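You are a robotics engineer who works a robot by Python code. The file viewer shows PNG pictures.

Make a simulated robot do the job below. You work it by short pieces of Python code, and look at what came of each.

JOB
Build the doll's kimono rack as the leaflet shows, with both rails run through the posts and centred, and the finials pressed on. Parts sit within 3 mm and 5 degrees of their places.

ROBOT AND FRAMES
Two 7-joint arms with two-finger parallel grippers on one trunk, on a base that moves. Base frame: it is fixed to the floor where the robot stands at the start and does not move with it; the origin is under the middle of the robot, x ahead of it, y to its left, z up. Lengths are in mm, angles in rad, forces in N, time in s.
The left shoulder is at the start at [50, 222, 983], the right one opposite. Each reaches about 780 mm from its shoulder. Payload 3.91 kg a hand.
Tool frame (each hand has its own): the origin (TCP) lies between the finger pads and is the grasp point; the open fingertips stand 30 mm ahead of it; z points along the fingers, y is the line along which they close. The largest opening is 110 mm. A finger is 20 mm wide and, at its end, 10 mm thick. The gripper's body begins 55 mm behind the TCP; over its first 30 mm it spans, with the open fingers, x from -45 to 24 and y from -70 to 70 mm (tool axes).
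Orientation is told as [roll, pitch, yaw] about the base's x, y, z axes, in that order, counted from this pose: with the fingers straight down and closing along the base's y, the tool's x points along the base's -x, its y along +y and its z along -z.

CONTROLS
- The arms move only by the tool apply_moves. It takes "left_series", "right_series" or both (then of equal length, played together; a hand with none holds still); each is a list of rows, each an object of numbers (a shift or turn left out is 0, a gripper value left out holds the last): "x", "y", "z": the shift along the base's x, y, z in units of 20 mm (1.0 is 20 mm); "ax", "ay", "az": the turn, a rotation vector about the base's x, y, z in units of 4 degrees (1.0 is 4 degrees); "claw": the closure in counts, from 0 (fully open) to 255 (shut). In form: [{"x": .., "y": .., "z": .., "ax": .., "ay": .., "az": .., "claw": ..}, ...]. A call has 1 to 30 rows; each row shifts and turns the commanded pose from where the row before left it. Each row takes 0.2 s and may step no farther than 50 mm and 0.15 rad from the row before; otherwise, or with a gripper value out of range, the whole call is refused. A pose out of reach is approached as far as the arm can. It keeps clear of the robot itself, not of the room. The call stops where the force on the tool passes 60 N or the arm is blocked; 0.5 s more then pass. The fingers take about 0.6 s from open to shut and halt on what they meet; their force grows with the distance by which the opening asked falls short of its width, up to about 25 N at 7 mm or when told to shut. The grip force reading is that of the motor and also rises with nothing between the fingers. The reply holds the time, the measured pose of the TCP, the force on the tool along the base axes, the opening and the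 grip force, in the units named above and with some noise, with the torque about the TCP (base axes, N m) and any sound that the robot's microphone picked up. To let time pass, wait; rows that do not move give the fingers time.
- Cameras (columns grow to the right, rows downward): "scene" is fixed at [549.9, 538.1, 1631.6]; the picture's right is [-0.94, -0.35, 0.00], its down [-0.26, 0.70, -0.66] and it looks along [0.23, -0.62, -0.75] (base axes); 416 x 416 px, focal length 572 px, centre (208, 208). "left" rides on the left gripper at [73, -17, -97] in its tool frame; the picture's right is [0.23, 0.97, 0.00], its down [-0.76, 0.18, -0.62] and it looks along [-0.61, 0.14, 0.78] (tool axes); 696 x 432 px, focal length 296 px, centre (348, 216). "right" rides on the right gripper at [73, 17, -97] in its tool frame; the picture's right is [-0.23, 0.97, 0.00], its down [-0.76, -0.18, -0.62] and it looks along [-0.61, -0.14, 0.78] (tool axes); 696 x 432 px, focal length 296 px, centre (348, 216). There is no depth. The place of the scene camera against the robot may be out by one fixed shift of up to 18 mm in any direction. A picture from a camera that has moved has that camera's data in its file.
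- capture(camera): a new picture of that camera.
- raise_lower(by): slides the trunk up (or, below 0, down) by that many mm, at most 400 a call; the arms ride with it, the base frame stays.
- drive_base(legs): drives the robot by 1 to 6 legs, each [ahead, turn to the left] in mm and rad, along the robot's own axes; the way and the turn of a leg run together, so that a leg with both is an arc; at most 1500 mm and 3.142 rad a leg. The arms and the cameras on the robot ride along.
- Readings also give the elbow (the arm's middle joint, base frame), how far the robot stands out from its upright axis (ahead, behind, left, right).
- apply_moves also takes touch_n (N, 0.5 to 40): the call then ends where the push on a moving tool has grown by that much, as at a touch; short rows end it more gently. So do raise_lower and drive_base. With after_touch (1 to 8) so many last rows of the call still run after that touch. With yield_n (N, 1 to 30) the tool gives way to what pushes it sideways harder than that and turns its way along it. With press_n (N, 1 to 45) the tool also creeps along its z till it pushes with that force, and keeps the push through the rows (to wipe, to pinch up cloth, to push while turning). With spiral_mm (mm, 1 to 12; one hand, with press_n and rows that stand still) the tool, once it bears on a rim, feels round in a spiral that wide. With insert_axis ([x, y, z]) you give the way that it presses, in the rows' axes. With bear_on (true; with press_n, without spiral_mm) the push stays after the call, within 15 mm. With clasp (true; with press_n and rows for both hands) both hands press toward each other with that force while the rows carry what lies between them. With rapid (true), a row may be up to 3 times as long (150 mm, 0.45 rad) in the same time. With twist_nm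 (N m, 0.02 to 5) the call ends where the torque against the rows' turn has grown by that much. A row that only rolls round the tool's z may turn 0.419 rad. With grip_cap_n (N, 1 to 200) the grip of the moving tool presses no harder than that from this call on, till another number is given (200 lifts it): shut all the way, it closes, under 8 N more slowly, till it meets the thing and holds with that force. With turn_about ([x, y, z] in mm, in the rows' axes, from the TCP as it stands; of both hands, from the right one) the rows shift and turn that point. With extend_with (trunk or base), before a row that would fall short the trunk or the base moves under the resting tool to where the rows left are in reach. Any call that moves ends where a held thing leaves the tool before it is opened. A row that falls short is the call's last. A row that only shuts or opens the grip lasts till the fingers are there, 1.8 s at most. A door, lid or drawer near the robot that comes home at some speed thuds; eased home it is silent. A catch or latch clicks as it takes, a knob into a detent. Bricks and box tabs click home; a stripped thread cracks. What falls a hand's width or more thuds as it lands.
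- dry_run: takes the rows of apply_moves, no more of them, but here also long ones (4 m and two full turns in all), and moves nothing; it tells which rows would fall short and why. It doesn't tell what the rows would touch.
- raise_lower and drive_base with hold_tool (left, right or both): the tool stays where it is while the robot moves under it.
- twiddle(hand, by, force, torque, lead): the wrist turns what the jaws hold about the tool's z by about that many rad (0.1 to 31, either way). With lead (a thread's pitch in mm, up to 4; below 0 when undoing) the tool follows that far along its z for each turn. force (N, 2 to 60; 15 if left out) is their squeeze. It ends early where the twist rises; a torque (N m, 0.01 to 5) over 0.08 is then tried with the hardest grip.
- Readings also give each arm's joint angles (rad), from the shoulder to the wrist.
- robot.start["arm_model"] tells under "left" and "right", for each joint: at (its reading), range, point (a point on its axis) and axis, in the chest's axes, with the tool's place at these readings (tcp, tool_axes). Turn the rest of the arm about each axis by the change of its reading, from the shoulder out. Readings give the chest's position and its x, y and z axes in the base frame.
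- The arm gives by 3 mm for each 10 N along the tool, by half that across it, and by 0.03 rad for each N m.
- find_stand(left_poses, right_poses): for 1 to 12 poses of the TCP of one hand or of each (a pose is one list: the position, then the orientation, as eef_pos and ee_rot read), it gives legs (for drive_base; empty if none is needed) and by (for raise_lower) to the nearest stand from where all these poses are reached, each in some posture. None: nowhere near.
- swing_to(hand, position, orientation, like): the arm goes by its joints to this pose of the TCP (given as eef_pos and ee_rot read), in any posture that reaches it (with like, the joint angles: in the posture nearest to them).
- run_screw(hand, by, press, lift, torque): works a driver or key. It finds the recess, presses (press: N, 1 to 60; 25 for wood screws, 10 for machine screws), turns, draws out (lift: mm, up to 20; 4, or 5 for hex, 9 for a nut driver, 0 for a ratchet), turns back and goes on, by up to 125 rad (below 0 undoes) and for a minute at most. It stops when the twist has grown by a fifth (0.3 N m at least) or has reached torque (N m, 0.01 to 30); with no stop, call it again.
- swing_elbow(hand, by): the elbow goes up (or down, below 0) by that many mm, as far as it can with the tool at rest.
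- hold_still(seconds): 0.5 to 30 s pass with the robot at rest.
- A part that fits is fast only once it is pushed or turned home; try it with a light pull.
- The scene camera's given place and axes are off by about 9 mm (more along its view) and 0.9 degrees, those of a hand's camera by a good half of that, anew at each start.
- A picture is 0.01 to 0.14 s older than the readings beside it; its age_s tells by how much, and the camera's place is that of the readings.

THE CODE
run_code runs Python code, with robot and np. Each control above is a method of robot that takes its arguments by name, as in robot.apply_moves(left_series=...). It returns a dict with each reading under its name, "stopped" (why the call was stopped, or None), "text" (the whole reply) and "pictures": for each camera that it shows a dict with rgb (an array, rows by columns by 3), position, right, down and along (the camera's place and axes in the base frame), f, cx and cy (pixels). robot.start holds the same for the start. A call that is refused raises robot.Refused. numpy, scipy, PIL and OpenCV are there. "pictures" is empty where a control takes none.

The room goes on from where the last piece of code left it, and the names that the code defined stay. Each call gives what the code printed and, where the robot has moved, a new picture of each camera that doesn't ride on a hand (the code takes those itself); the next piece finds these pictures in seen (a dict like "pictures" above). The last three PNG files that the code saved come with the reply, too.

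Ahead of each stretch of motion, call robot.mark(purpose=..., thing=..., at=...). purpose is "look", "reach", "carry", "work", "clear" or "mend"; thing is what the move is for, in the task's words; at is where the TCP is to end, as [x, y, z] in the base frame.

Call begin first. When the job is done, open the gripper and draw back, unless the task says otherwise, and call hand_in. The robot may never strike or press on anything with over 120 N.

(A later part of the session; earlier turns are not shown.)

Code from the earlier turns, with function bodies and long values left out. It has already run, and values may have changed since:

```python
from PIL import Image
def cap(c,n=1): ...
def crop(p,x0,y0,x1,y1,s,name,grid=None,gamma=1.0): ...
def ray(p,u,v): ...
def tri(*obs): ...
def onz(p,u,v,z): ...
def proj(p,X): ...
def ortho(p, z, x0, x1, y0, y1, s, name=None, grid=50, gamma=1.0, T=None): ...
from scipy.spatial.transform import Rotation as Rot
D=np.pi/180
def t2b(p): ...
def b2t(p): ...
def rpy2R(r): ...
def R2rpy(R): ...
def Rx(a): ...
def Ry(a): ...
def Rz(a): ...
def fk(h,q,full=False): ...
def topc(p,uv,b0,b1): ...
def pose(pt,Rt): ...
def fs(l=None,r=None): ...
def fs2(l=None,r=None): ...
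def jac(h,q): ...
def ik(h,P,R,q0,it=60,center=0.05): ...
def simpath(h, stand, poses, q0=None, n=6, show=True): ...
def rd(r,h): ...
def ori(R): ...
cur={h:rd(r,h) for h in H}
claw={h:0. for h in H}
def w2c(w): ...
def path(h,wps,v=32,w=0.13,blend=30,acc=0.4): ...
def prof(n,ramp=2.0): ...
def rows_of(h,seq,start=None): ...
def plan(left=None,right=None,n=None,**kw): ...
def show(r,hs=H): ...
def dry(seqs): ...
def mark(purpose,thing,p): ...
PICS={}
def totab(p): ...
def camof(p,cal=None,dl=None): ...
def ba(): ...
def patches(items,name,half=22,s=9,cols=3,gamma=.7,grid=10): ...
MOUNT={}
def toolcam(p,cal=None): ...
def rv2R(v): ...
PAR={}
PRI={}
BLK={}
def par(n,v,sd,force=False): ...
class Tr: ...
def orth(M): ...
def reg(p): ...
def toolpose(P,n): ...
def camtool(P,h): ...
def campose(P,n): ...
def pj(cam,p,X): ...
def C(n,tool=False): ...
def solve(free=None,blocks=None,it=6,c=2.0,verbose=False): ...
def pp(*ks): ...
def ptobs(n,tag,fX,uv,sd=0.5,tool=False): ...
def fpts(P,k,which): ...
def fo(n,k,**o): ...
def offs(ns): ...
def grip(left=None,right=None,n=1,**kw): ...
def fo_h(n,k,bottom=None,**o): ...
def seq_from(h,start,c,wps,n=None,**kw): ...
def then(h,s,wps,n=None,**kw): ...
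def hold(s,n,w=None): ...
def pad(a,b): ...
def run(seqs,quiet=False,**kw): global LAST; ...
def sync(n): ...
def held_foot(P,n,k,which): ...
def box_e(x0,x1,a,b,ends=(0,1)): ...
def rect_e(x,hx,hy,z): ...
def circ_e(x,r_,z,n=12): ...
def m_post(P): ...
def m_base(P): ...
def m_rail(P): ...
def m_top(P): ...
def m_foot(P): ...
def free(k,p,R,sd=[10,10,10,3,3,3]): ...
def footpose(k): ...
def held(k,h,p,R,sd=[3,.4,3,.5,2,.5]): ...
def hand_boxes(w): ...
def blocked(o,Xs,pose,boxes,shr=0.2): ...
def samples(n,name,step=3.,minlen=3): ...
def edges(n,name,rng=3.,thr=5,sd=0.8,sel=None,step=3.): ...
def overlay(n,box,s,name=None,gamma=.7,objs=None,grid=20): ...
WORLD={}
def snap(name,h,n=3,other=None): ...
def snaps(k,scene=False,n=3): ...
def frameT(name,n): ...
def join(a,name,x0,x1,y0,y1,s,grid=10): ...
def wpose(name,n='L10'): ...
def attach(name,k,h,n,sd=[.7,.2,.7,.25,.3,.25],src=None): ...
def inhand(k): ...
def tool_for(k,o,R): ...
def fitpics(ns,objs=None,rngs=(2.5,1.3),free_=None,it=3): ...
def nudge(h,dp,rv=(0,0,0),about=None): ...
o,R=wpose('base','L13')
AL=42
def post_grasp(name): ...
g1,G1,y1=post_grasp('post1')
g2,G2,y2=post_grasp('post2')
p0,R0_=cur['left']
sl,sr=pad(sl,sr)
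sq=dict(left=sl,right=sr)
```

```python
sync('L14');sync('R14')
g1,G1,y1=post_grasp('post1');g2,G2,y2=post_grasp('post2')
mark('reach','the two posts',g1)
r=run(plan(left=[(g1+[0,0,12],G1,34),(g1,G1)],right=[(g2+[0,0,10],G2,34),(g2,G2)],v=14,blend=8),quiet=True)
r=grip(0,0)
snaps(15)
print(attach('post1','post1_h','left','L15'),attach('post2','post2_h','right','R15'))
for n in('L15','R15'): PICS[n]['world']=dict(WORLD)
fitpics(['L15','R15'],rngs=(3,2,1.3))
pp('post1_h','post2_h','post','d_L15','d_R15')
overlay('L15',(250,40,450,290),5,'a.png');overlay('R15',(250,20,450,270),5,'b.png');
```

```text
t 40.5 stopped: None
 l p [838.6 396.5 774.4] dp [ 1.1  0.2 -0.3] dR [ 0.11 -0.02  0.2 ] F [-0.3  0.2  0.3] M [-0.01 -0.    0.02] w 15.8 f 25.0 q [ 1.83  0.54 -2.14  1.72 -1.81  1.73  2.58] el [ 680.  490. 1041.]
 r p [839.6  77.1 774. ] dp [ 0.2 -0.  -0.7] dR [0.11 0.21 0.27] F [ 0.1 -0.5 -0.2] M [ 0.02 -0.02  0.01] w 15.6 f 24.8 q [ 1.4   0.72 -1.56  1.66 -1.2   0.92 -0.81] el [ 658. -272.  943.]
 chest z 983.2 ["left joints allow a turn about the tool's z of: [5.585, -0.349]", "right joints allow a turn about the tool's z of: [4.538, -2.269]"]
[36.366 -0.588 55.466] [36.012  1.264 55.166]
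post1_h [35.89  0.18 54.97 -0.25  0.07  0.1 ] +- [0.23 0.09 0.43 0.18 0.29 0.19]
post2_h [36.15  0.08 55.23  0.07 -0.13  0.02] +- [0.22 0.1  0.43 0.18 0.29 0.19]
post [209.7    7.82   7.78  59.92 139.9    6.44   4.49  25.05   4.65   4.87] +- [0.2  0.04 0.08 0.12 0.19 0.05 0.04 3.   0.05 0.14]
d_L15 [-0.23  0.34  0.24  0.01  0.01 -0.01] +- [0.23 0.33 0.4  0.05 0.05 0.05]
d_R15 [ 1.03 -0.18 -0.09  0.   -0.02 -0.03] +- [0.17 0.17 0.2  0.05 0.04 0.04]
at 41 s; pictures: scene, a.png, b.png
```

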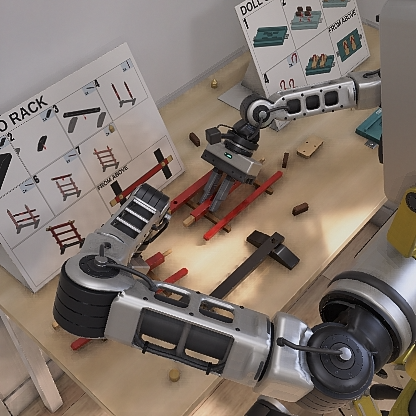

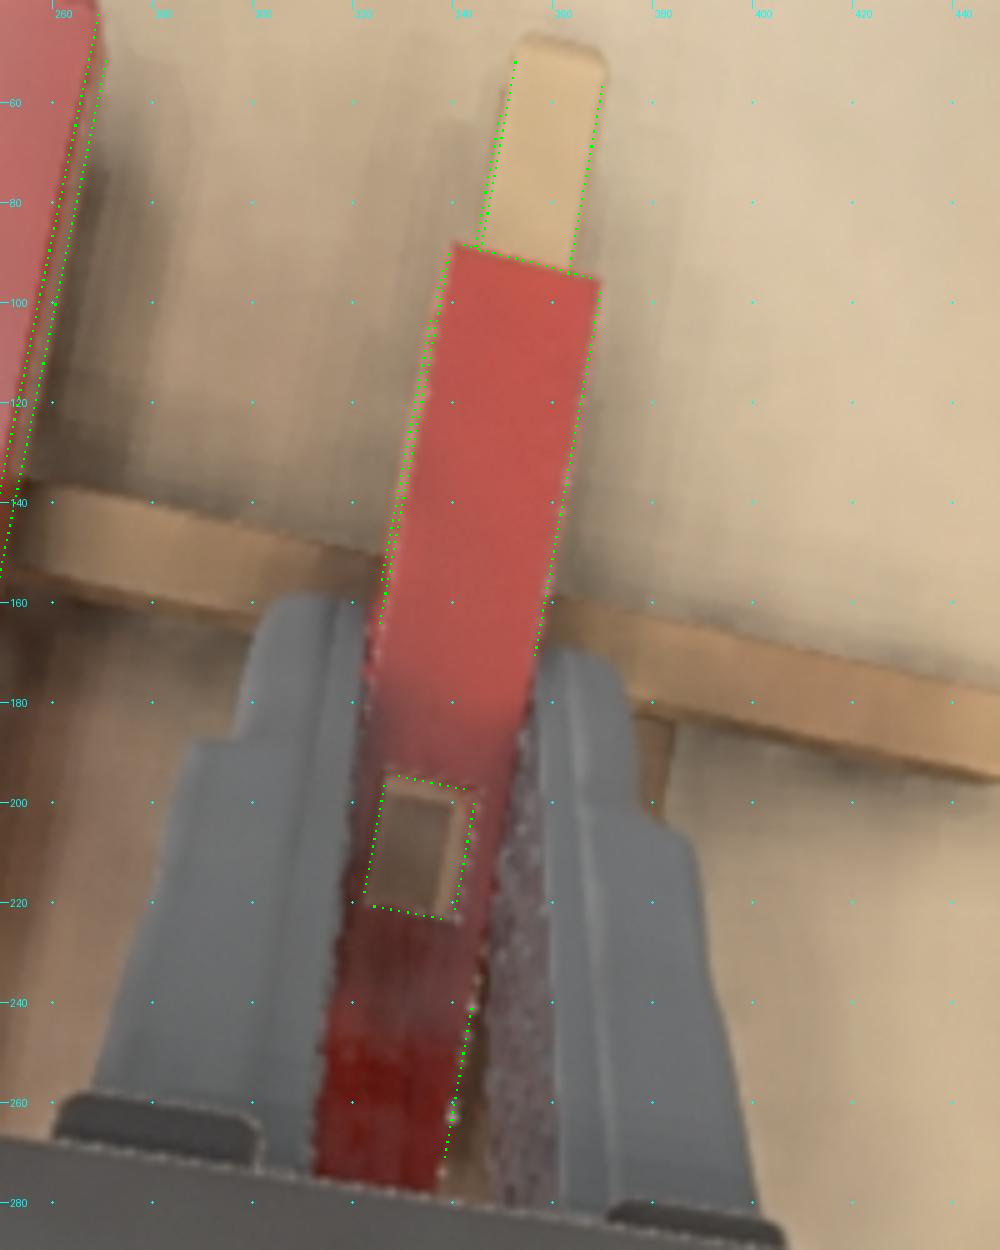

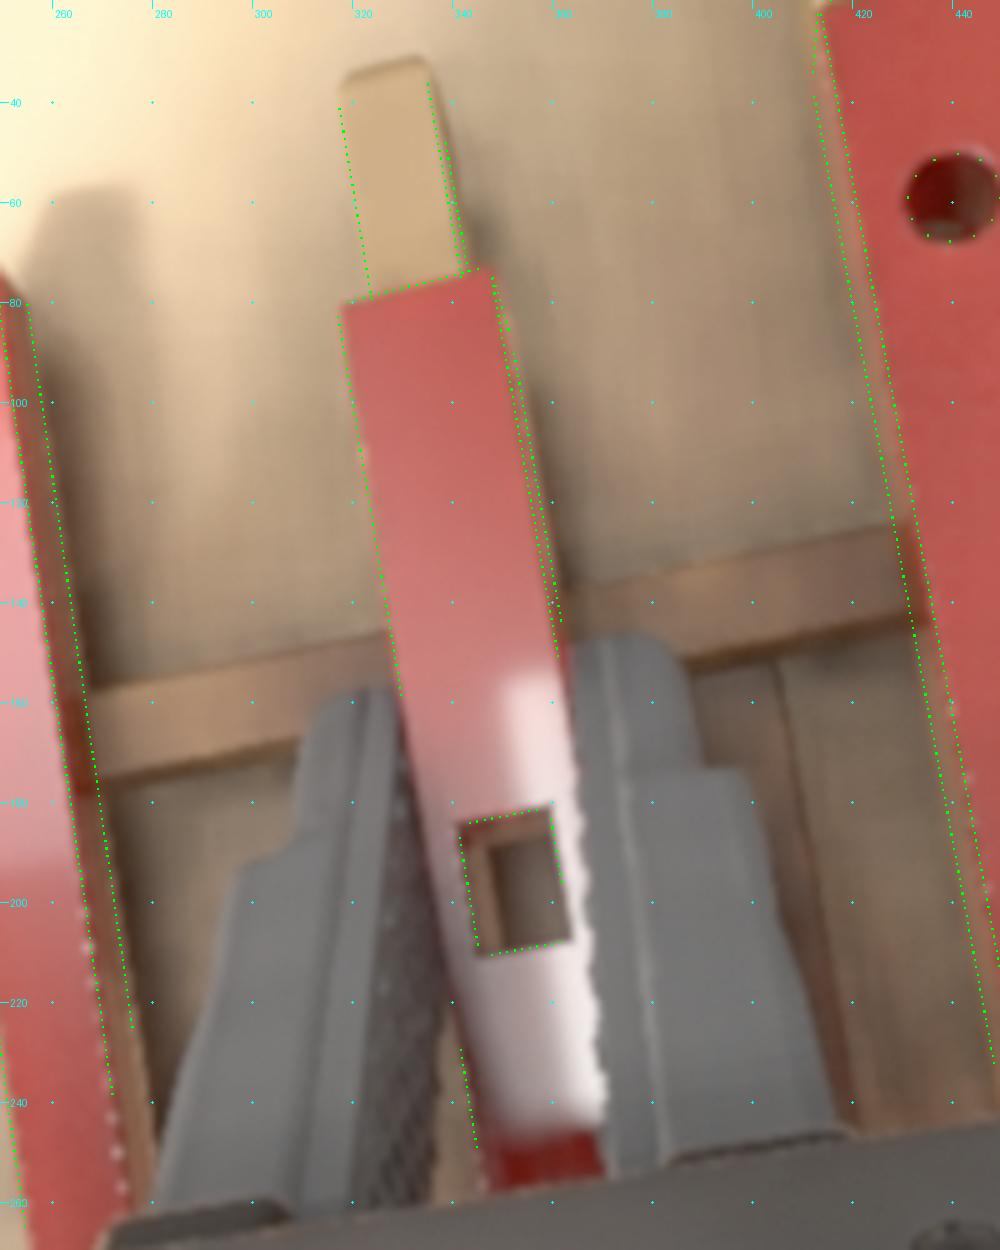

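```python
def local_hit(n,name,uv,z):
    o,R=PICS[n]['world'][name][1](PAR,n);c,d=ray(C(n),*uv);c=(c-o)@R;d=d@R;return c+d*(z-c[2])/d[2]
print(local_hit('L15','post1',(361.5,47),3.5),local_hit('R15','post2',(326,32.3),3.5),local_hit('L15','post1',(361,51),4.9))
PAR['post'][7]=26;PRI['post'][0][7]=26;PRI['post'][1][7]=.3
ob,Rb=wpose('base','L15');hA=ob+Rb@[-100,0,PAR['base'][2]];hB=ob+Rb@[100,0,PAR['base'][2]];print(hA,hB)
yb=np.arctan2(Rb[1,0],Rb[0,0])/D+90;print(yb)
UP1=Rz(yb)@np.array([[0,1,0],[0,0,1],[1,0,0.]])   # post 1 upright, its seen face to the left
UP2=Rz(yb)@np.array([[0,-1,0],[0,0,-1],[1,0,0.]])
print(np.linalg.det(UP1),np.linalg.det(UP2))
t1,T1=tool_for('post1_h',hA+[-.4,0,26+8],UP1);t2,T2=tool_for('post2_h',hB+[-.4,0,26+8],UP2);print(t1,T1,t2,T2)
sync('L15');sync('R15')
def slerp(A,B,s): return Rot.from_rotvec(s*Rot.from_matrix(B@A.T).as_rotvec()).as_matrix()@A
pl,Rl=cur['left'];pr,Rr=cur['right']
wl=[(pl+[0,0,35],None),([790,375,868],slerp(Rl,T1,.45)),(t1+[12,6,22],T1),(t1,T1)]
wr=[(pr+[0,0,35],None),([800,72,868],ori(Rx(45)@Rz(-180))),(t2+[12,0,22],T2),(t2,T2)]
sl=plan(left=wl,v=24,w=0.12,blend=16)['left'];sr=plan(right=wr,v=24,w=0.135,blend=16)['right'];print(len(sl),len(sr))
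def trace(s,k,pts):
    q,Rq=inhand(k);return np.array([[p+R@(q+Rq@x) for x in np.array(pts,float)] for p,R,c in s])
for s,k in((sl,'post1_h'),(sr,'post2_h')): print(trace(s,k,[[-26,0,0],[234,0,0]]).reshape(-1,6).round(0)[::2])
sl,sr=pad(sl,sr);sq=dict(left=sl,right=sr);dry(sq)
```

```text
[-26.523  -0.486   3.5  ] [-26.109   0.301   3.5  ] [-23.419  -0.494   4.9  ]
[678.048 289.812 771.349] [676.767  89.816 771.13 ]
-0.36710918475777987
1.0000000000000007 1.0000000000000007
[677.873 306.57  868.82 ] [[ 0.003  1.    -0.009]
 [ 0.67  -0.008 -0.742]
 [-0.742 -0.004 -0.67 ]] [676.392  73.177 869.005] [[-0.004 -1.     0.003]
 [-0.672  0.005  0.741]
 [-0.741  0.001 -0.672]]
18 29
[[ 850.  485.  764.  814.  227.  764.]
 [ 846.  482.  792.  811.  225.  807.]
 [ 828.  468.  792.  798.  221.  867.]
 [ 810.  449.  794.  785.  226.  925.]
 [ 789.  423.  795.  770.  237.  976.]
 [ 759.  387.  791.  746.  248. 1011.]
 [ 730.  349.  792.  723.  266. 1038.]
 [ 700.  310.  798.  699.  287. 1057.]
 [ 680.  291.  784.  680.  291. 1044.]]
[[ 839.  167.  764.  840.  -93.  764.]
 [ 841.  167.  793.  830.  -93.  794.]
 [ 848.  164.  803.  790.  -89.  808.]
 [ 854.  159.  809.  752.  -79.  827.]
 [ 859.  152.  813.  718.  -63.  851.]
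 [ 861.  143.  815.  691.  -43.  880.]
 [ 859.  132.  816.  672.  -20.  912.]
 [ 852.  122.  815.  659.    4.  945.]
 [ 831.  113.  809.  648.   28.  974.]
 [ 806.  104.  804.  645.   50. 1001.]
 [ 778.   97.  800.  649.   68. 1024.]
 [ 748.   93.  798.  660.   81. 1043.]
 [ 716.   90.  799.  674.   88. 1055.]
 [ 686.   90.  794.  684.   90. 1054.]
 [ 676.   90.  779.  676.   90. 1039.]]
29 rows; dry: every row is in reach
at 41 s; pictures: scene
```

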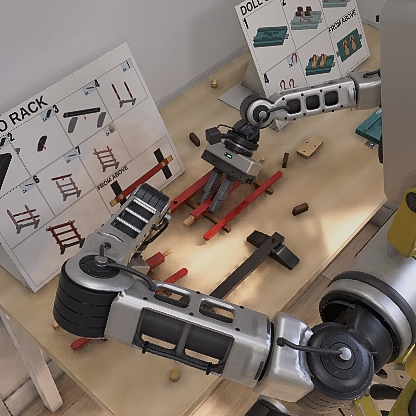

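```python
mark('carry','the two posts',t1)
r=run(sq)
snaps(16,scene=True)
overlay('L16',(200,0,500,290),4,'a.png');overlay('R16',(200,0,500,290),4,'b.png');overlay('S16',(150,130,330,370),5,'c.png',objs=['base','footA','footB','post1','post2']);
```

```text
t 46.8 stopped: None
 l p [676.2 306.  869.1] dp [-1.7 -0.6  0.3] dR [ 0.03 -0.12 -0.31] F [ 0.2 -0.6 -0.6] M [ 0.02  0.01 -0.04] w 15.8 f 25.1 q [ 1.74  1.48 -1.69  2.31 -0.89  1.02  2.21] el [469. 646. 990.]
 r p [676.2  73.1 869.2] dp [-0.2 -0.1  0.2] dR [-0.2  -0.19  0.57] F [-0.5  0.9 -0.1] M [-0.02 -0.03  0.01] w 15.7 f 25.3 q [ 2.14  0.98 -2.13  2.38 -1.    0.53  2.59] el [ 584. -332. 1068.]
 chest z 983.1 ["left joints allow a turn about the tool's z of: [5.236, -0.698]", "right joints allow a turn about the tool's z of: [1.047, -5.76]"]
at 47 s; pictures: scene, a.png, b.png, c.png
```

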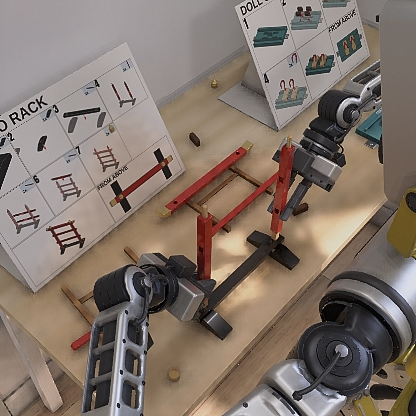

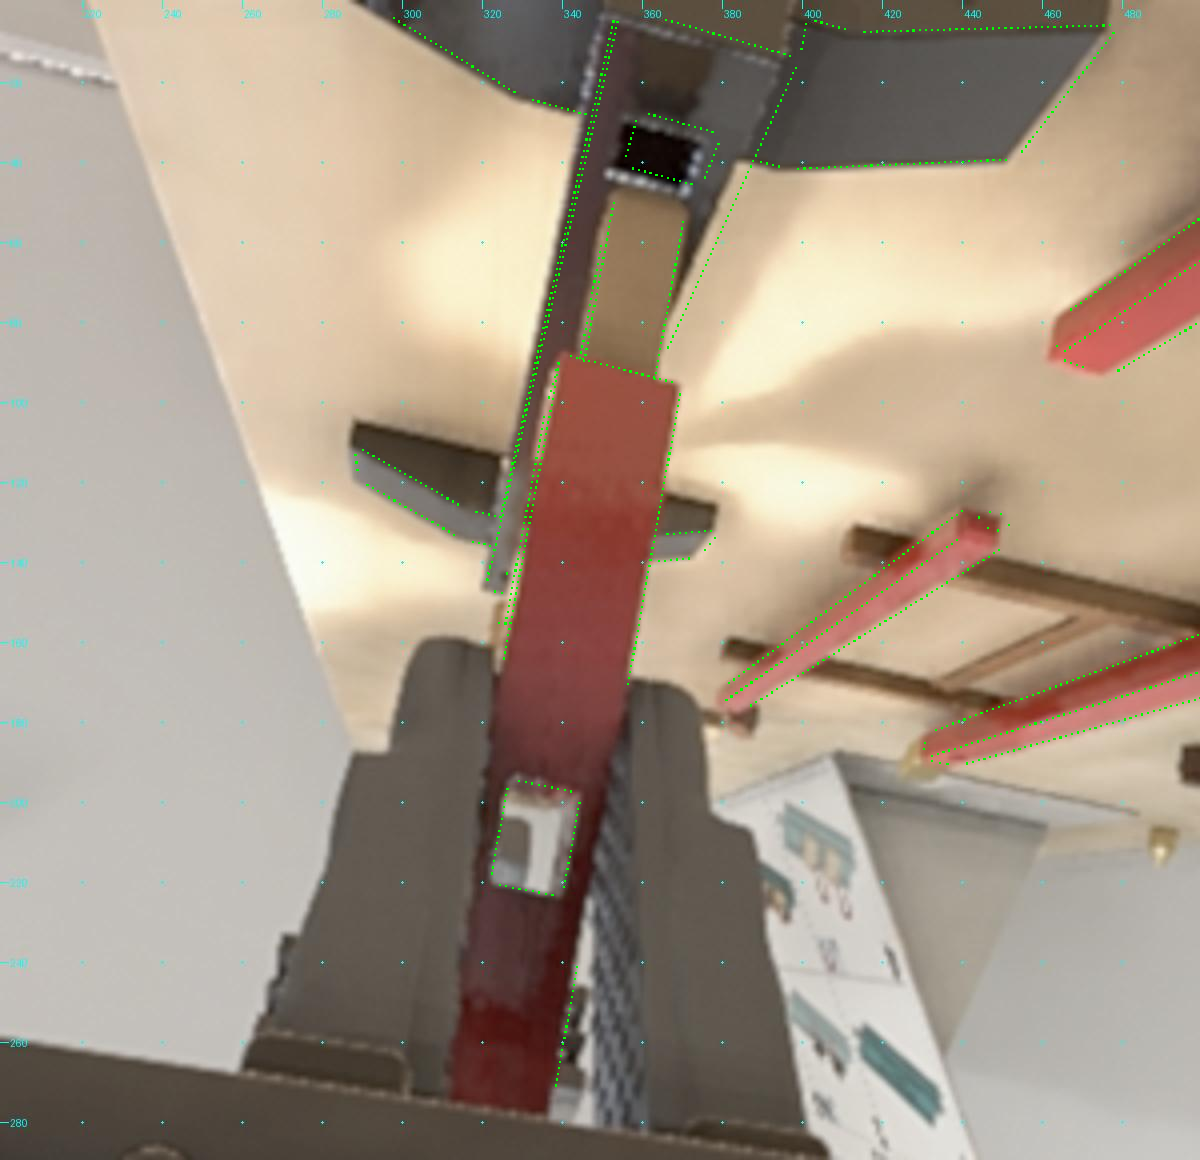

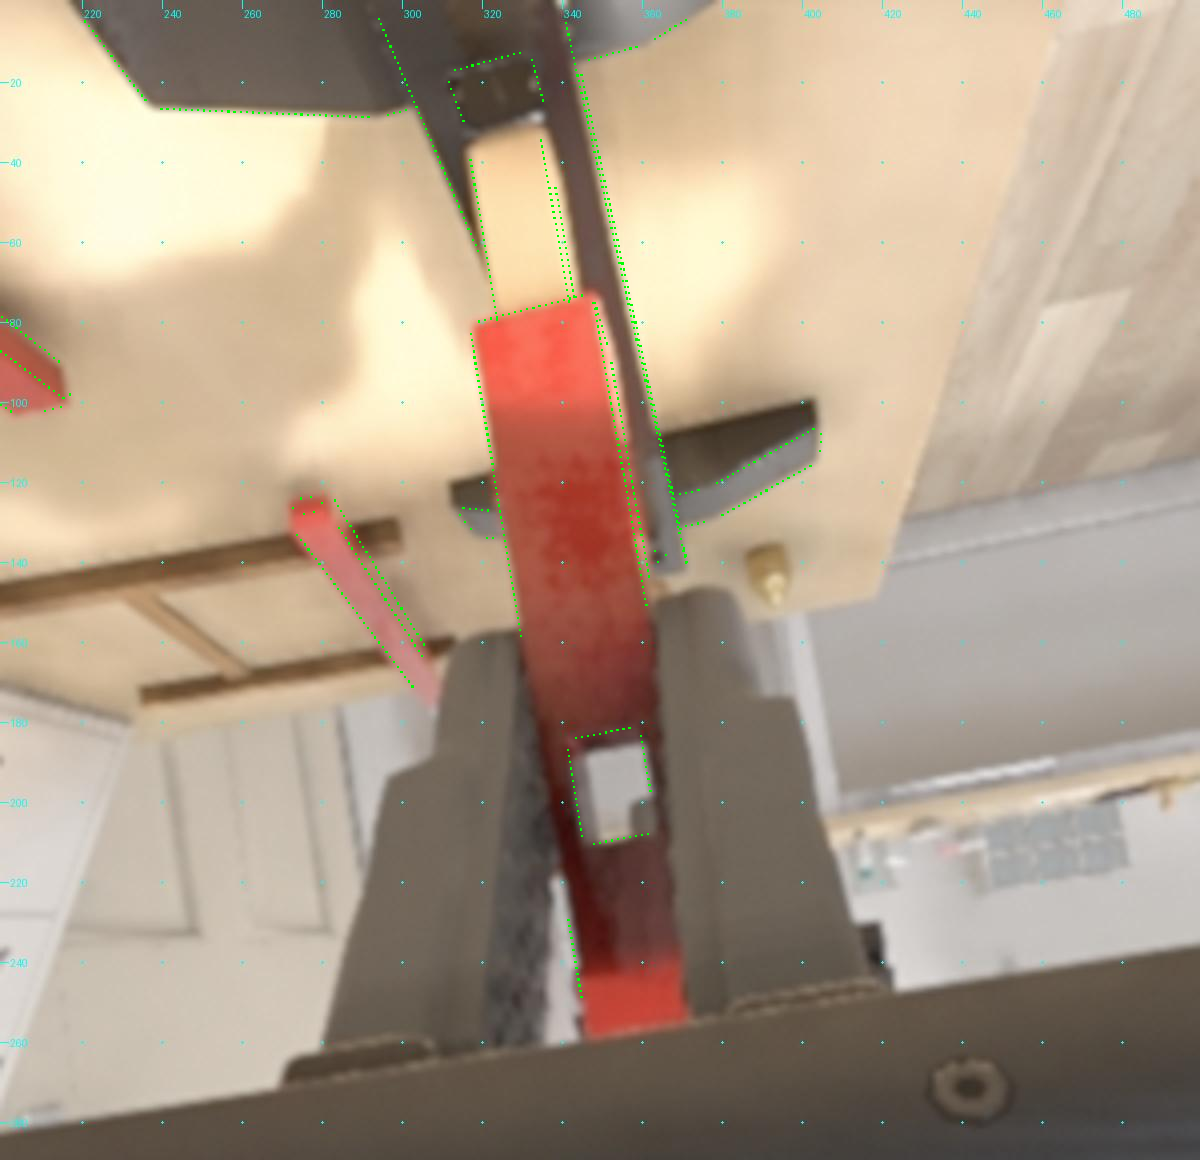

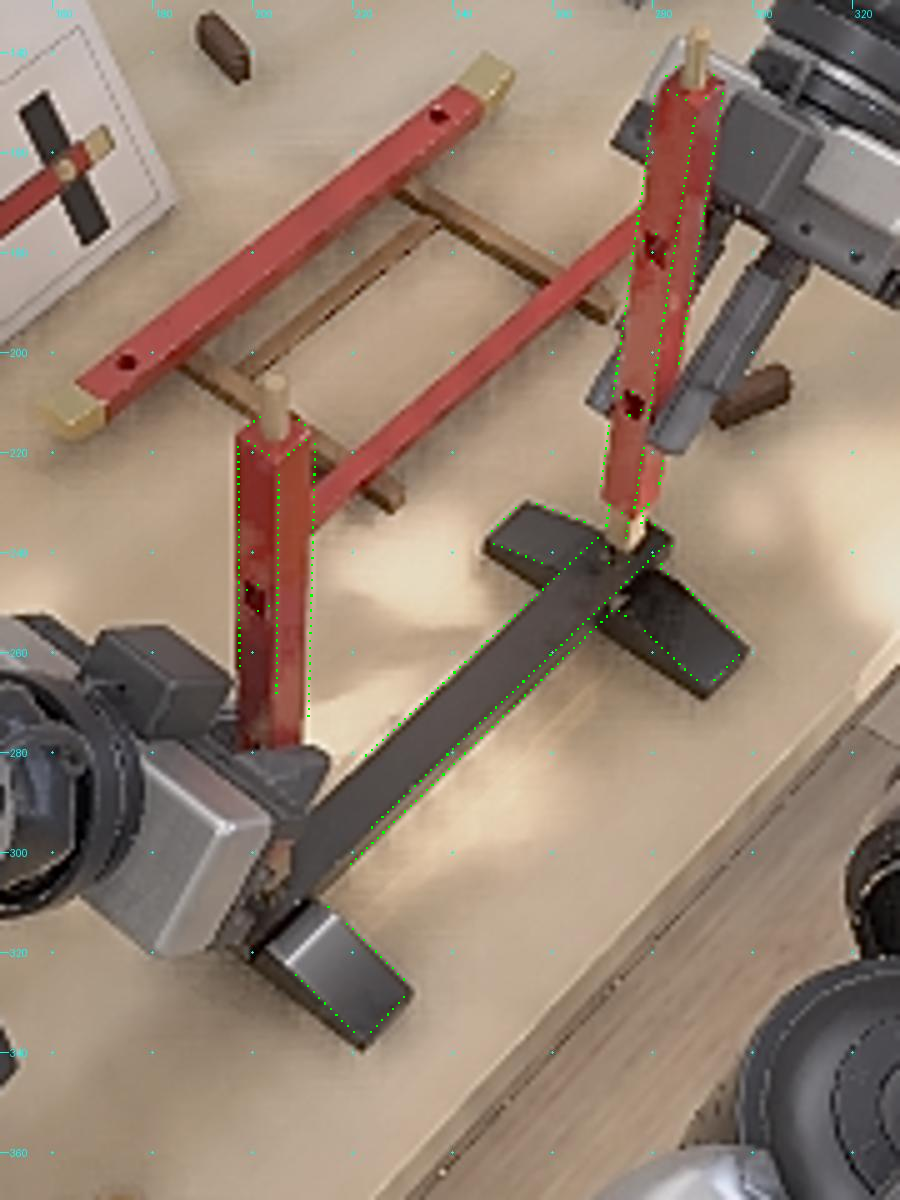

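```python
PRI['base2']=(PRI['base2'][0],np.array([1,.8,.6,.15,.15,.5]))
fitpics(['L16','R16'],objs=['footA','footB','rail1','rail2','top','post1','post2'],rngs=(2.5,))
fitpics(['L16','R16'],objs=['base'],rngs=(4,3))
fitpics(['L16','R16'],rngs=(2,1.3))
fitpics(['S16'],objs=['base','footA','footB','post1','post2','top'],rngs=(1.3,1))
pp('base2','footA2','footB3','post1_h','post2_h','d_L16','d_R16','base','foot','c_left','c_right','c_scene')
def report_posts(nl,nr):
    ob,Rb=wpose('base',nl)
    for nm,n,s,k,UP in(('post1',nl,-1,'footA2',UP1),('post2',nr,1,'footB3',UP2)):
        o,R=wpose(nm,n);tip=o+R@[-26,0,0];hole=ob+Rb@[s*100,0,PAR['base'][2]]
        print(nm,'tip',tip.round(2),'hole-tip',(hole-tip).round(2),'foot-tip',(PAR[k][:2]-tip[:2]).round(2),'tilt',(Rot.from_matrix(R@UP.T).as_rotvec()/D).round(2))
report_posts('L16','R16')
a=overlay('L16',(320,0,410,100),7,gamma=.5,grid=10);b=overlay('R16',(280,0,370,100),7,gamma=.5,grid=10)
Image.fromarray(np.hstack([a,b])).save('a.png')
```

```text
base2 [677.23 189.39 765.94   0.04  -0.03  -0.04] +- [0.16 0.2  0.22 0.07 0.14 0.06]
footA2 [676.95 289.72   0.38] +- [0.18 0.17 0.11]
footB3 [676.04  89.63  -0.06] +- [0.16 0.14 0.06]
post1_h [36.01  0.13 54.87 -0.16  0.06  0.18] +- [0.2  0.08 0.35 0.17 0.21 0.17]
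post2_h [36.21  0.23 55.07 -0.18 -0.04 -0.05] +- [0.17 0.08 0.33 0.17 0.2  0.17]
d_L16 [ 1.12  0.75 -0.11  0.02 -0.01  0.04] +- [0.21 0.31 0.25 0.04 0.04 0.04]
d_R16 [-0.46  0.05  0.12  0.01  0.02  0.04] +- [0.21 0.27 0.23 0.04 0.04 0.04]
base [121.17  10.75   5.55  99.91   5.55] +- [0.18 0.04 0.08 0.18 0.03]
foot [ 54.44  13.62 759.5  748.5    5.24] +- [0.07 0.03 0.21 0.21 0.04]
c_left [ 9.69  2.82 -8.04 -0.22 -0.06 -0.46] +- [0.17 0.12 0.2  0.03 0.04 0.03]
c_right [ 3.22 -0.46 -9.39  0.3  -0.26 -0.02] +- [0.17 0.12 0.2  0.03 0.05 0.04]
c_scene [  9.7  -12.47  -0.13  -0.66   0.12  -0.3 ] +- [1.38 1.48 1.67 0.09 0.08 0.06]
post1 tip [677.25 290.27 779.78] hole-tip [ 0.55 -0.9  -8.08] foot-tip [-0.3  -0.56] tilt [ 0.02 -0.16 -0.38]
post2 tip [675.57  88.84 780.02] hole-tip [ 1.14  0.54 -8.74] foot-tip [0.47 0.79] tilt [-0.35 -0.06  0.81]
at 47 s; pictures: a.png
```

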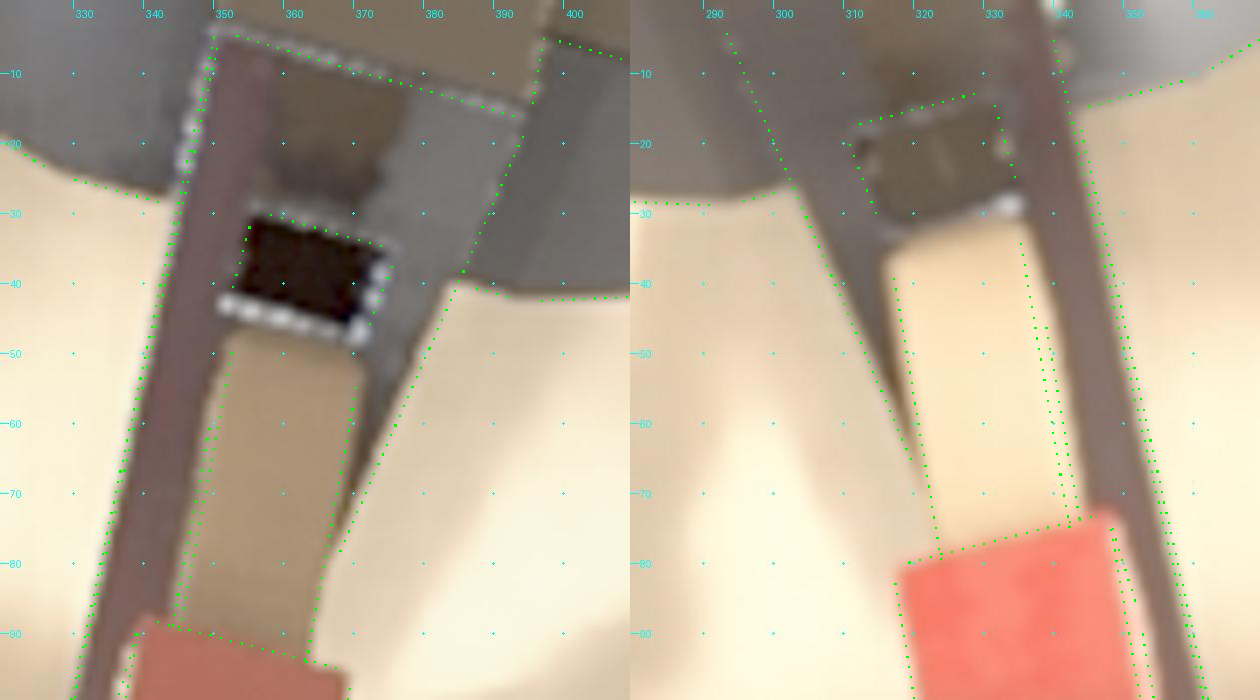

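```python
def post_target(nm,n,h,s,k,UP,dz,wf=0.6,gain_rot=1.0):
    ob,Rb=wpose('base',n);o,R=wpose(nm,n);tip=o+R@[-26,0,0];hole=ob+Rb@[s*100,0,PAR['base'][2]]
    tg=np.r_[wf*PAR[k][:2]+(1-wf)*hole[:2],hole[2]+dz];rv=-gain_rot*Rot.from_matrix(R@UP.T).as_rotvec()/D
    p,Rt=toolpose(PAR,n);Q=rv2R(rv);dp=tg+Q@(p-tip)-p
    return cur[h][0]+dp,Q@cur[h][1]
UP1=Rz(0.1-yb)@UP1;UP2=Rz(-0.2-yb)@UP2
tl=post_target('post1','L16','left',-1,'footA2',UP1,2);tr=post_target('post2','R16','right',1,'footB3',UP2,2)
mark('carry','the two posts',tl[0])
r=run(plan(left=[tl],right=[tr],n=3))
snaps(17)
fitpics(['L17','R17'],rngs=(2.5,1.8,1.3))
report_posts('L17','R17')
def dfk(h,a,b): return fk(h,PICS[b]['q'])[0]-fk(h,PICS[a]['q'])[0]+[0,0,PICS[b]['chest'][2]-PICS[a]['chest'][2]]
for h,a,b in(('left','L16','L17'),('right','R16','R17')): print(h,'fk',dfk(h,a,b).round(2),'fit',(toolpose(PAR,b)[0]-toolpose(PAR,a)[0]).round(2),'cmd',(PICS[b]['cmd'][0]-PICS[a]['cmd'][0]).round(2))
a=overlay('L17',(320,0,410,100),7,gamma=.5,grid=10);b=overlay('R17',(280,0,370,100),7,gamma=.5,grid=10)
Image.fromarray(np.hstack([a,b])).save('a.png')
```

```text
t 47.7 stopped: None
 l p [680.8 305.8 862. ] dp [ 2.9 -0.1 -0.7] dR [-0.12 -0.01 -0.37] F [ 0.9 -0.1 -0.7] M [ 0.01 -0.01 -0.01] w 15.8 f 25.3 q [ 1.73  1.48 -1.7   2.31 -0.9   1.    2.22] el [470. 648. 986.]
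 r p [676.4  73.9 862.5] dp [-0.7  0.6  0.3] dR [-0.32  0.02  0.13] F [ 0.3  0.3 -0.1] M [-0.02  0.    0.02] w 15.7 f 24.9 q [ 2.13  0.98 -2.15  2.39 -1.03  0.5   2.62] el [ 584. -330. 1071.]
 chest z 983.1 ["left joints allow a turn about the tool's z of: [5.236, -0.698]", "right joints allow a turn about the tool's z of: [1.047, -5.76]"]
post1 tip [677.83 289.43 773.75] hole-tip [ 0.08  0.05 -2.01] foot-tip [-0.73  0.29] tilt [-0.17  0.12 -0.09]
post2 tip [676.43  90.14 772.9 ] hole-tip [ 0.34 -0.66 -1.67] foot-tip [-0.39 -0.46] tilt [-0.1   0.22 -0.25]
left fk [-0.35 -0.85 -6.48] fit [ 0.66 -0.5  -5.96] cmd [ 0.04 -0.65 -6.09]
right fk [ 1.15  0.67 -6.56] fit [ 1.    0.92 -7.17] cmd [ 0.65  0.13 -6.84]
at 48 s; pictures: scene, a.png
```

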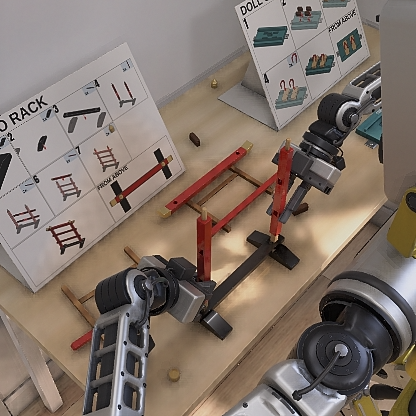

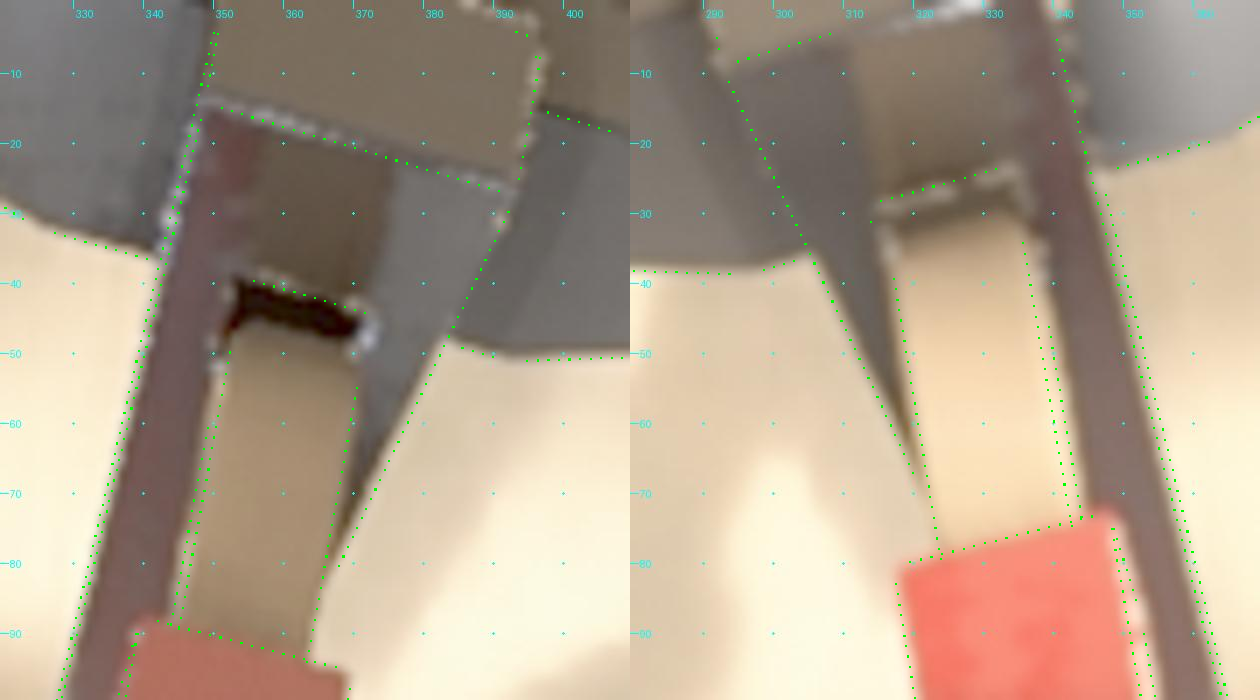

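```python
for k in PRI:
    if k.startswith('d_'): PRI[k]=(PRI[k][0],np.array([.7,.7,.55,.06,.06,.06]))
def reg(p):
    h=p['h'];Cw=orth(np.stack([p['right'],p['down'],p['along']],1));p['C']=Cw
    if h!='scene':
        t,Cm=MOUNT[h];R2_=Cw@Cm.T;R=orth(R2_+p['tcp'][1]);p['T0']=((p['position']-R@t+p['tcp'][0])/2,R)
        par('d_'+p['name'],np.zeros(6),[.7,.7,.55,.06,.06,.06],force=True)
def link(a,b,sd=.3):
    d=dfk(PICS[a]['h'],a,b);s=sd+0.01*np.linalg.norm(d)
    BLK['link:'+a+b]=lambda P:(toolpose(P,b)[0]-toolpose(P,a)[0]-d)/s
link('L16','L17');link('R16','R17');link('L12','L13');link('R12','R13',.1);link('R10','R12');link('L14','L15');link('R14','R15')
fitpics(['L17','R17'],rngs=(1.8,1.3))
report_posts('L17','R17');pp('d_L17')
tl=post_target('post1','L17','left',-1,'footA2',UP1,0,gain_rot=0);print(tl[0]-cur['left'][0])
p,R=tl
sq=plan(left=[(p,R),(p+[0,0,-27.5],R)],v=3.2,blend=0.1)
mark('work','the left post',p+[0,0,-26])
r=run(sq,touch_n=7)
snap('L18','left');print(dfk('left','L17','L18'))
overlay('L18',(280,0,440,150),7,'a.png',gamma=.5,grid=10);
```

```text
post1 tip [677.85 289.42 773.63] hole-tip [ 0.11  0.09 -1.97] foot-tip [-0.68  0.32] tilt [-0.16  0.09 -0.09]
post2 tip [676.42  89.98 772.95] hole-tip [ 0.39 -0.47 -1.79] foot-tip [-0.34 -0.26] tilt [-0.12  0.25 -0.24]
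d_L17 [-0.68  0.13  0.62 -0.05 -0.01  0.03] +- [0.24 0.35 0.24 0.05 0.05 0.04]
[-0.364  0.227 -1.967]
t 50.6 stopped: None
 l p [677.3 306.7 835.5] dp [-0.3  0.5  2.2] dR [-0.29 -0.09 -0.34] F [-0.2 -0.7  4.1] M [-0.   -0.04  0.01] w 15.8 f 25.2 q [ 1.66  1.48 -1.74  2.31 -0.95  0.93  2.16] el [469. 646. 984.]
 chest z 983.1 ["left joints allow a turn about the tool's z of: [5.061, -0.873]"]
[ -0.037   0.321 -28.198]
Traceback (most recent call last):
  File "code46", line 21, in <module>
    overlay('L18',(280,0,440,150),7,'a.png',gamma=.5,grid=10);
    ~~~~~~~^^^^^^^^^^^^^^^^^^^^^^^^^^^^^^^^^^^^^^^^^^^^^^^^^^
KeyError: 'right'
at 51 s; pictures: scene
```

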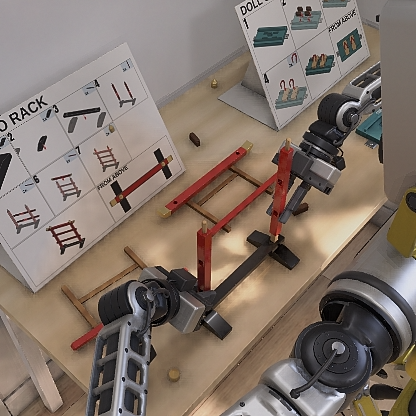

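```python
snaps(18)
fitpics(['L18'],rngs=(2,1.3),free_=['d_L18'])
report_posts('L18','R18')
a=overlay('L18',(280,20,440,150),7,gamma=.5,grid=10);crop(PICS['L18'],300,50,410,130,10,'b.png',gamma=.6);a.save('a.png')
```

```text
post1 tip [677.17 289.84 746.1 ] hole-tip [ 0.79 -0.33 25.56] foot-tip [ 0.   -0.11] tilt [-0.24  0.08 -0.08]
post2 tip [675.92  90.32 773.01] hole-tip [ 0.89 -0.8  -1.85] foot-tip [ 0.16 -0.59] tilt [-0.14  0.21 -0.18]
at 51 s; pictures: b.png, a.png
```

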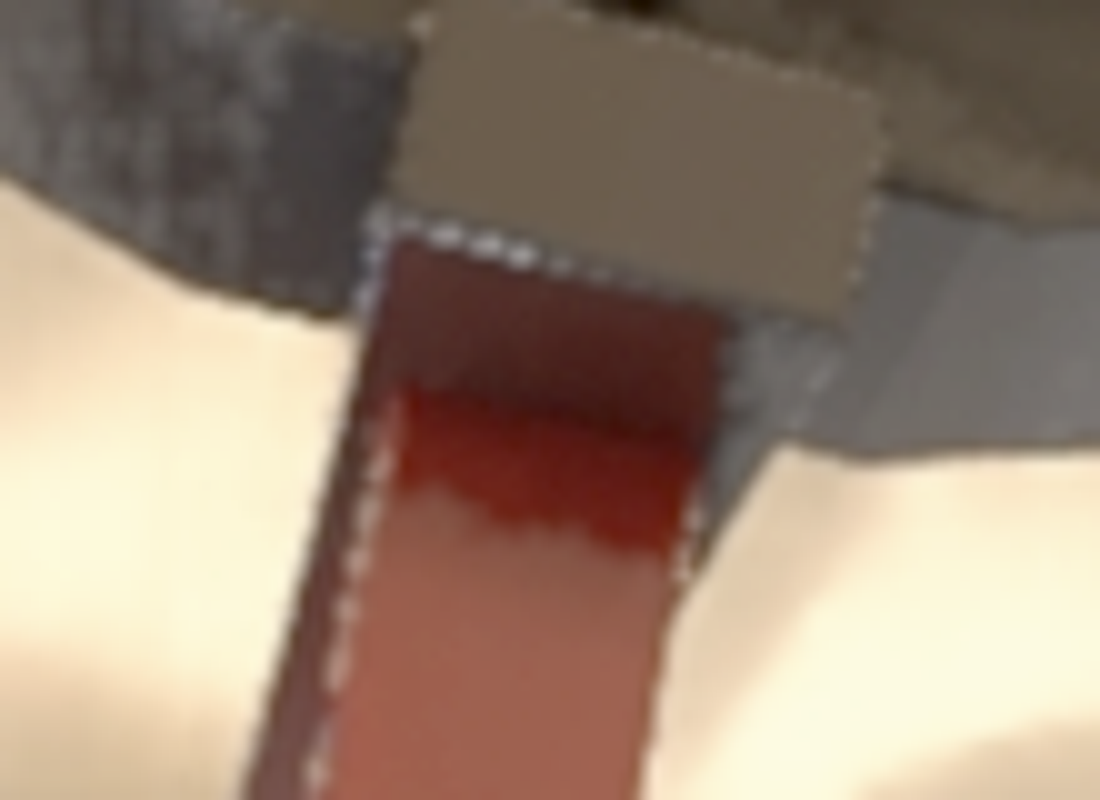

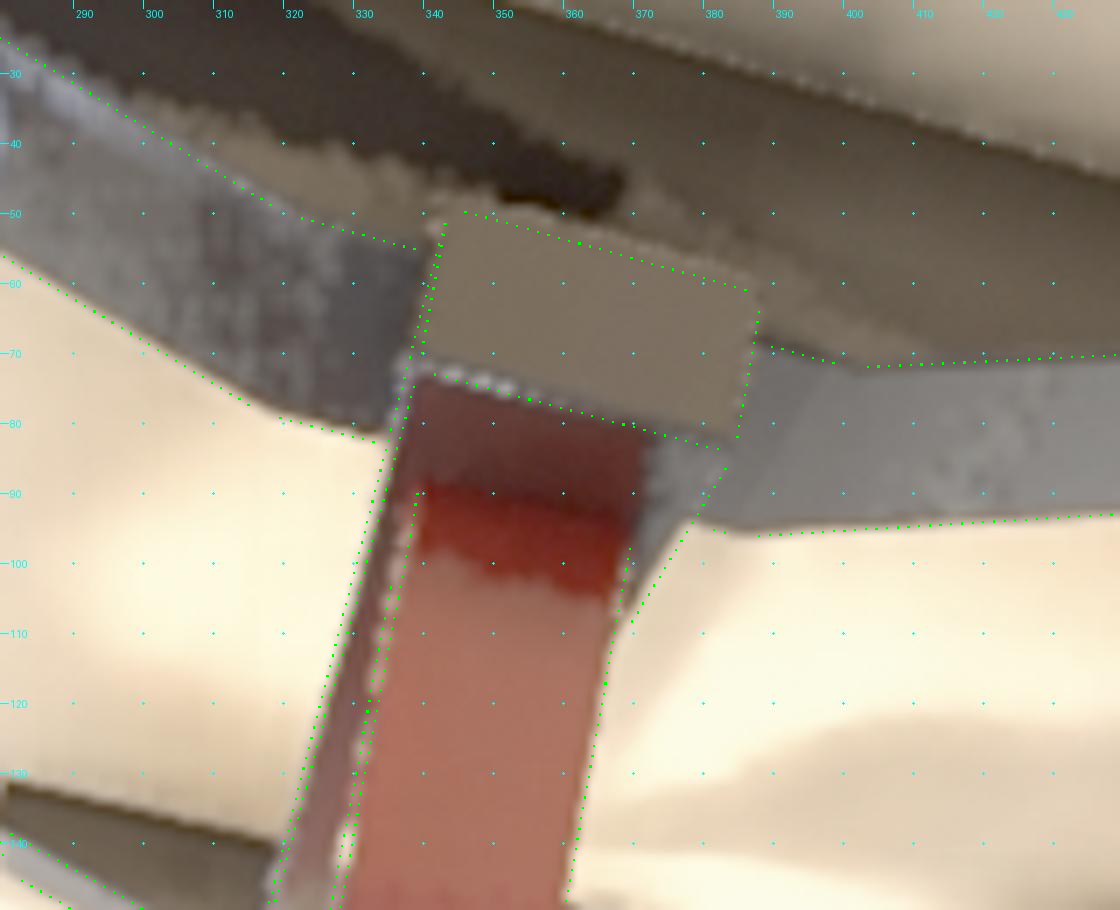

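```python
link('R17','R18',.1);link('L17','L18')
o,R=wpose('base','L17');WORLD['base']=(m_base,free('base3',o,R,[.5,.5,.2,.05,.05,.25]))
par('footA3',PAR['footA2'].copy(),[.5,.5,.5]);WORLD['footA']=(m_foot,footpose('footA3'))
for n in('L18','R18'): PICS[n]['world']=dict(WORLD)
fitpics(['L18','R18'],rngs=(1.8,1.3));pp('base2','base3','footA2','footA3')
def report_posts(nl,nr):
    ob,Rb=wpose('base',nl)
    for nm,n,s,k,UP in(('post1',nl,-1,'footA',UP1),('post2',nr,1,'footB',UP2)):
        o,R=wpose(nm,n);tip=o+R@[-26,0,0];hole=ob+Rb@[s*100,0,PAR['base'][2]]
        print(nm,'tip',tip.round(2),'hole-tip',(hole-tip).round(2),'foot-tip',(wpose(k,n)[0][:2]-tip[:2]).round(2),'tilt',(Rot.from_matrix(R@UP.T).as_rotvec()/D).round(2))
report_posts('L18','R18')
p,R=post_target('post2','R18','right',1,'footB3',UP2,0,gain_rot=0);print(p-cur['right'][0])
sq=plan(right=[(p,R),(p+[0,0,-27.5],R)],v=3.2,blend=0.1)
mark('work','the right post',p+[0,0,-26])
r=run(sq,touch_n=7)
snaps(19);print(dfk('right','R18','R19'))
crop(PICS['R19'],270,30,390,130,10,'b.png',gamma=.6)
```

```text
base2 [677.27 189.56 765.99   0.06  -0.06  -0.06] +- [0.16 0.2  0.17 0.06 0.14 0.05]
base3 [677.4  189.5  765.82   0.01  -0.     0.1 ] +- [0.18 0.25 0.15 0.05 0.05 0.07]
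footA2 [677.08 289.77   0.28] +- [0.18 0.19 0.11]
footA3 [677.65 289.62   0.07] +- [0.22 0.3  0.23]
post1 tip [677.33 289.53 745.98] hole-tip [ 0.5  -0.04 25.67] foot-tip [0.32 0.09] tilt [-0.27  0.04 -0.15]
post2 tip [676.16  89.87 772.92] hole-tip [ 0.87 -0.38 -1.8 ] foot-tip [-0.22 -0.15] tilt [-0.12  0.22 -0.06]
[ 0.214 -0.243 -1.796]
t 53.3 stopped: None
 r p [676.2  73.9 836.1] dp [-1.   0.9  3.2] dR [-0.32 -0.13  0.19] F [-0.2 -1.1  5.9] M [ 0.01 -0.02 -0.05] w 15.7 f 24.7 q [ 2.08  0.96 -2.21  2.39 -1.12  0.43  2.61] el [ 592. -323. 1061.]
 chest z 983.2 ["right joints allow a turn about the tool's z of: [1.047, -5.76]"]
[ -0.75   -0.295 -27.309]
at 53 s; pictures: scene, b.png
```

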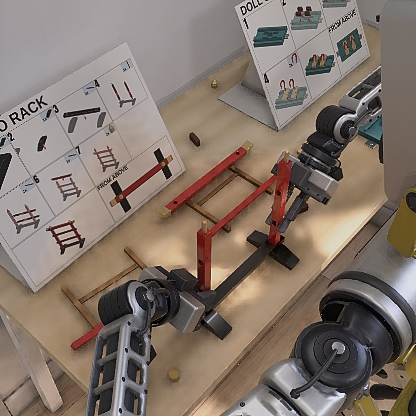

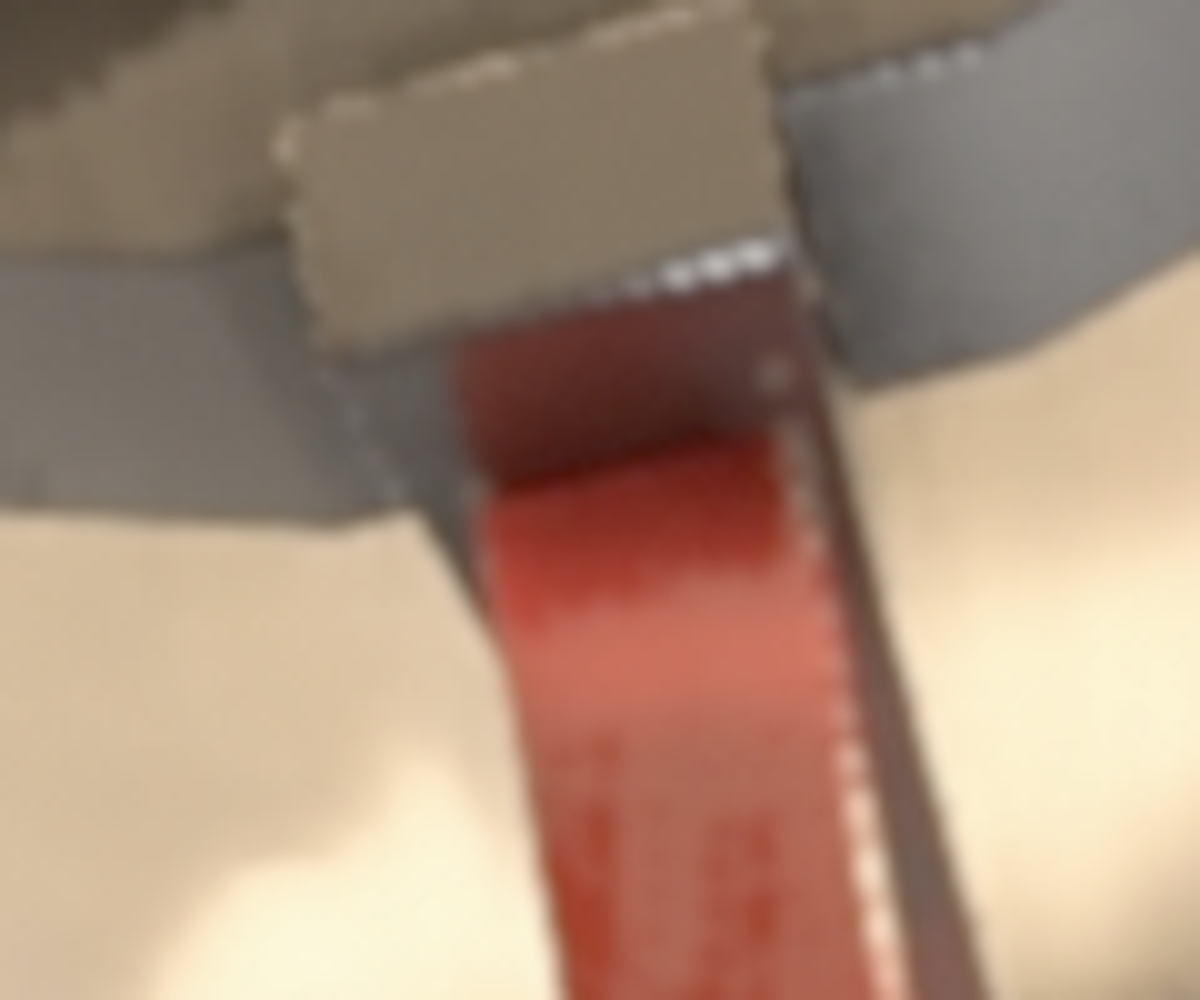

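```python
mark('work','the two posts',cur['left'][0]+[0,0,-2.6])
sq={h:hold([(cur[h][0]+[0,0,-d*k/2],cur[h][1],255.) for k in(1,2)],2) for h,d in(('left',2.6),('right',2.2))}
r=run(sq)
snaps(20);print(dfk('left','L19','L20'),dfk('right','R19','R20'))
ims=[]
for n,b in(('L19',(300,50,410,130)),('L20',(300,50,410,130)),('R19',(280,30,390,110)),('R20',(280,30,390,110))):
    crop(PICS[n],*b,6,'_t.jpg',gamma=.6,grid=10);ims.append(np.array(Image.open('_t.jpg')))
Image.fromarray(np.vstack([np.hstack(ims[:2]),np.hstack(ims[2:])])).save('a.png')
```

```text
t 54.2 stopped: None
 l p [677.1 306.9 835.3] dp [-0.5  0.8  4.6] dR [-0.52 -0.32 -0.08] F [ 0.5  0.4 11.6] M [-0.05 -0.01  0.01] w 15.8 f 25.0 q [ 1.65  1.48 -1.74  2.31 -0.95  0.93  2.15] el [469. 646. 984.]
 r p [676.1  73.8 836. ] dp [-1.2  0.7  5.3] dR [-0.09 -0.25  0.12] F [-0.6 -1.2 10.6] M [0.05 0.02 0.06] w 15.7 f 25.1 q [ 2.07  0.96 -2.21  2.39 -1.12  0.42  2.61] el [ 591. -326. 1062.]
 chest z 982.6 ["left joints allow a turn about the tool's z of: [5.061, -0.873]", "right joints allow a turn about the tool's z of: [1.047, -5.76]"]
[ 0.556  0.738 -0.976] [ 0.81  -0.224 -0.361]
at 54 s; pictures: scene, a.png
```

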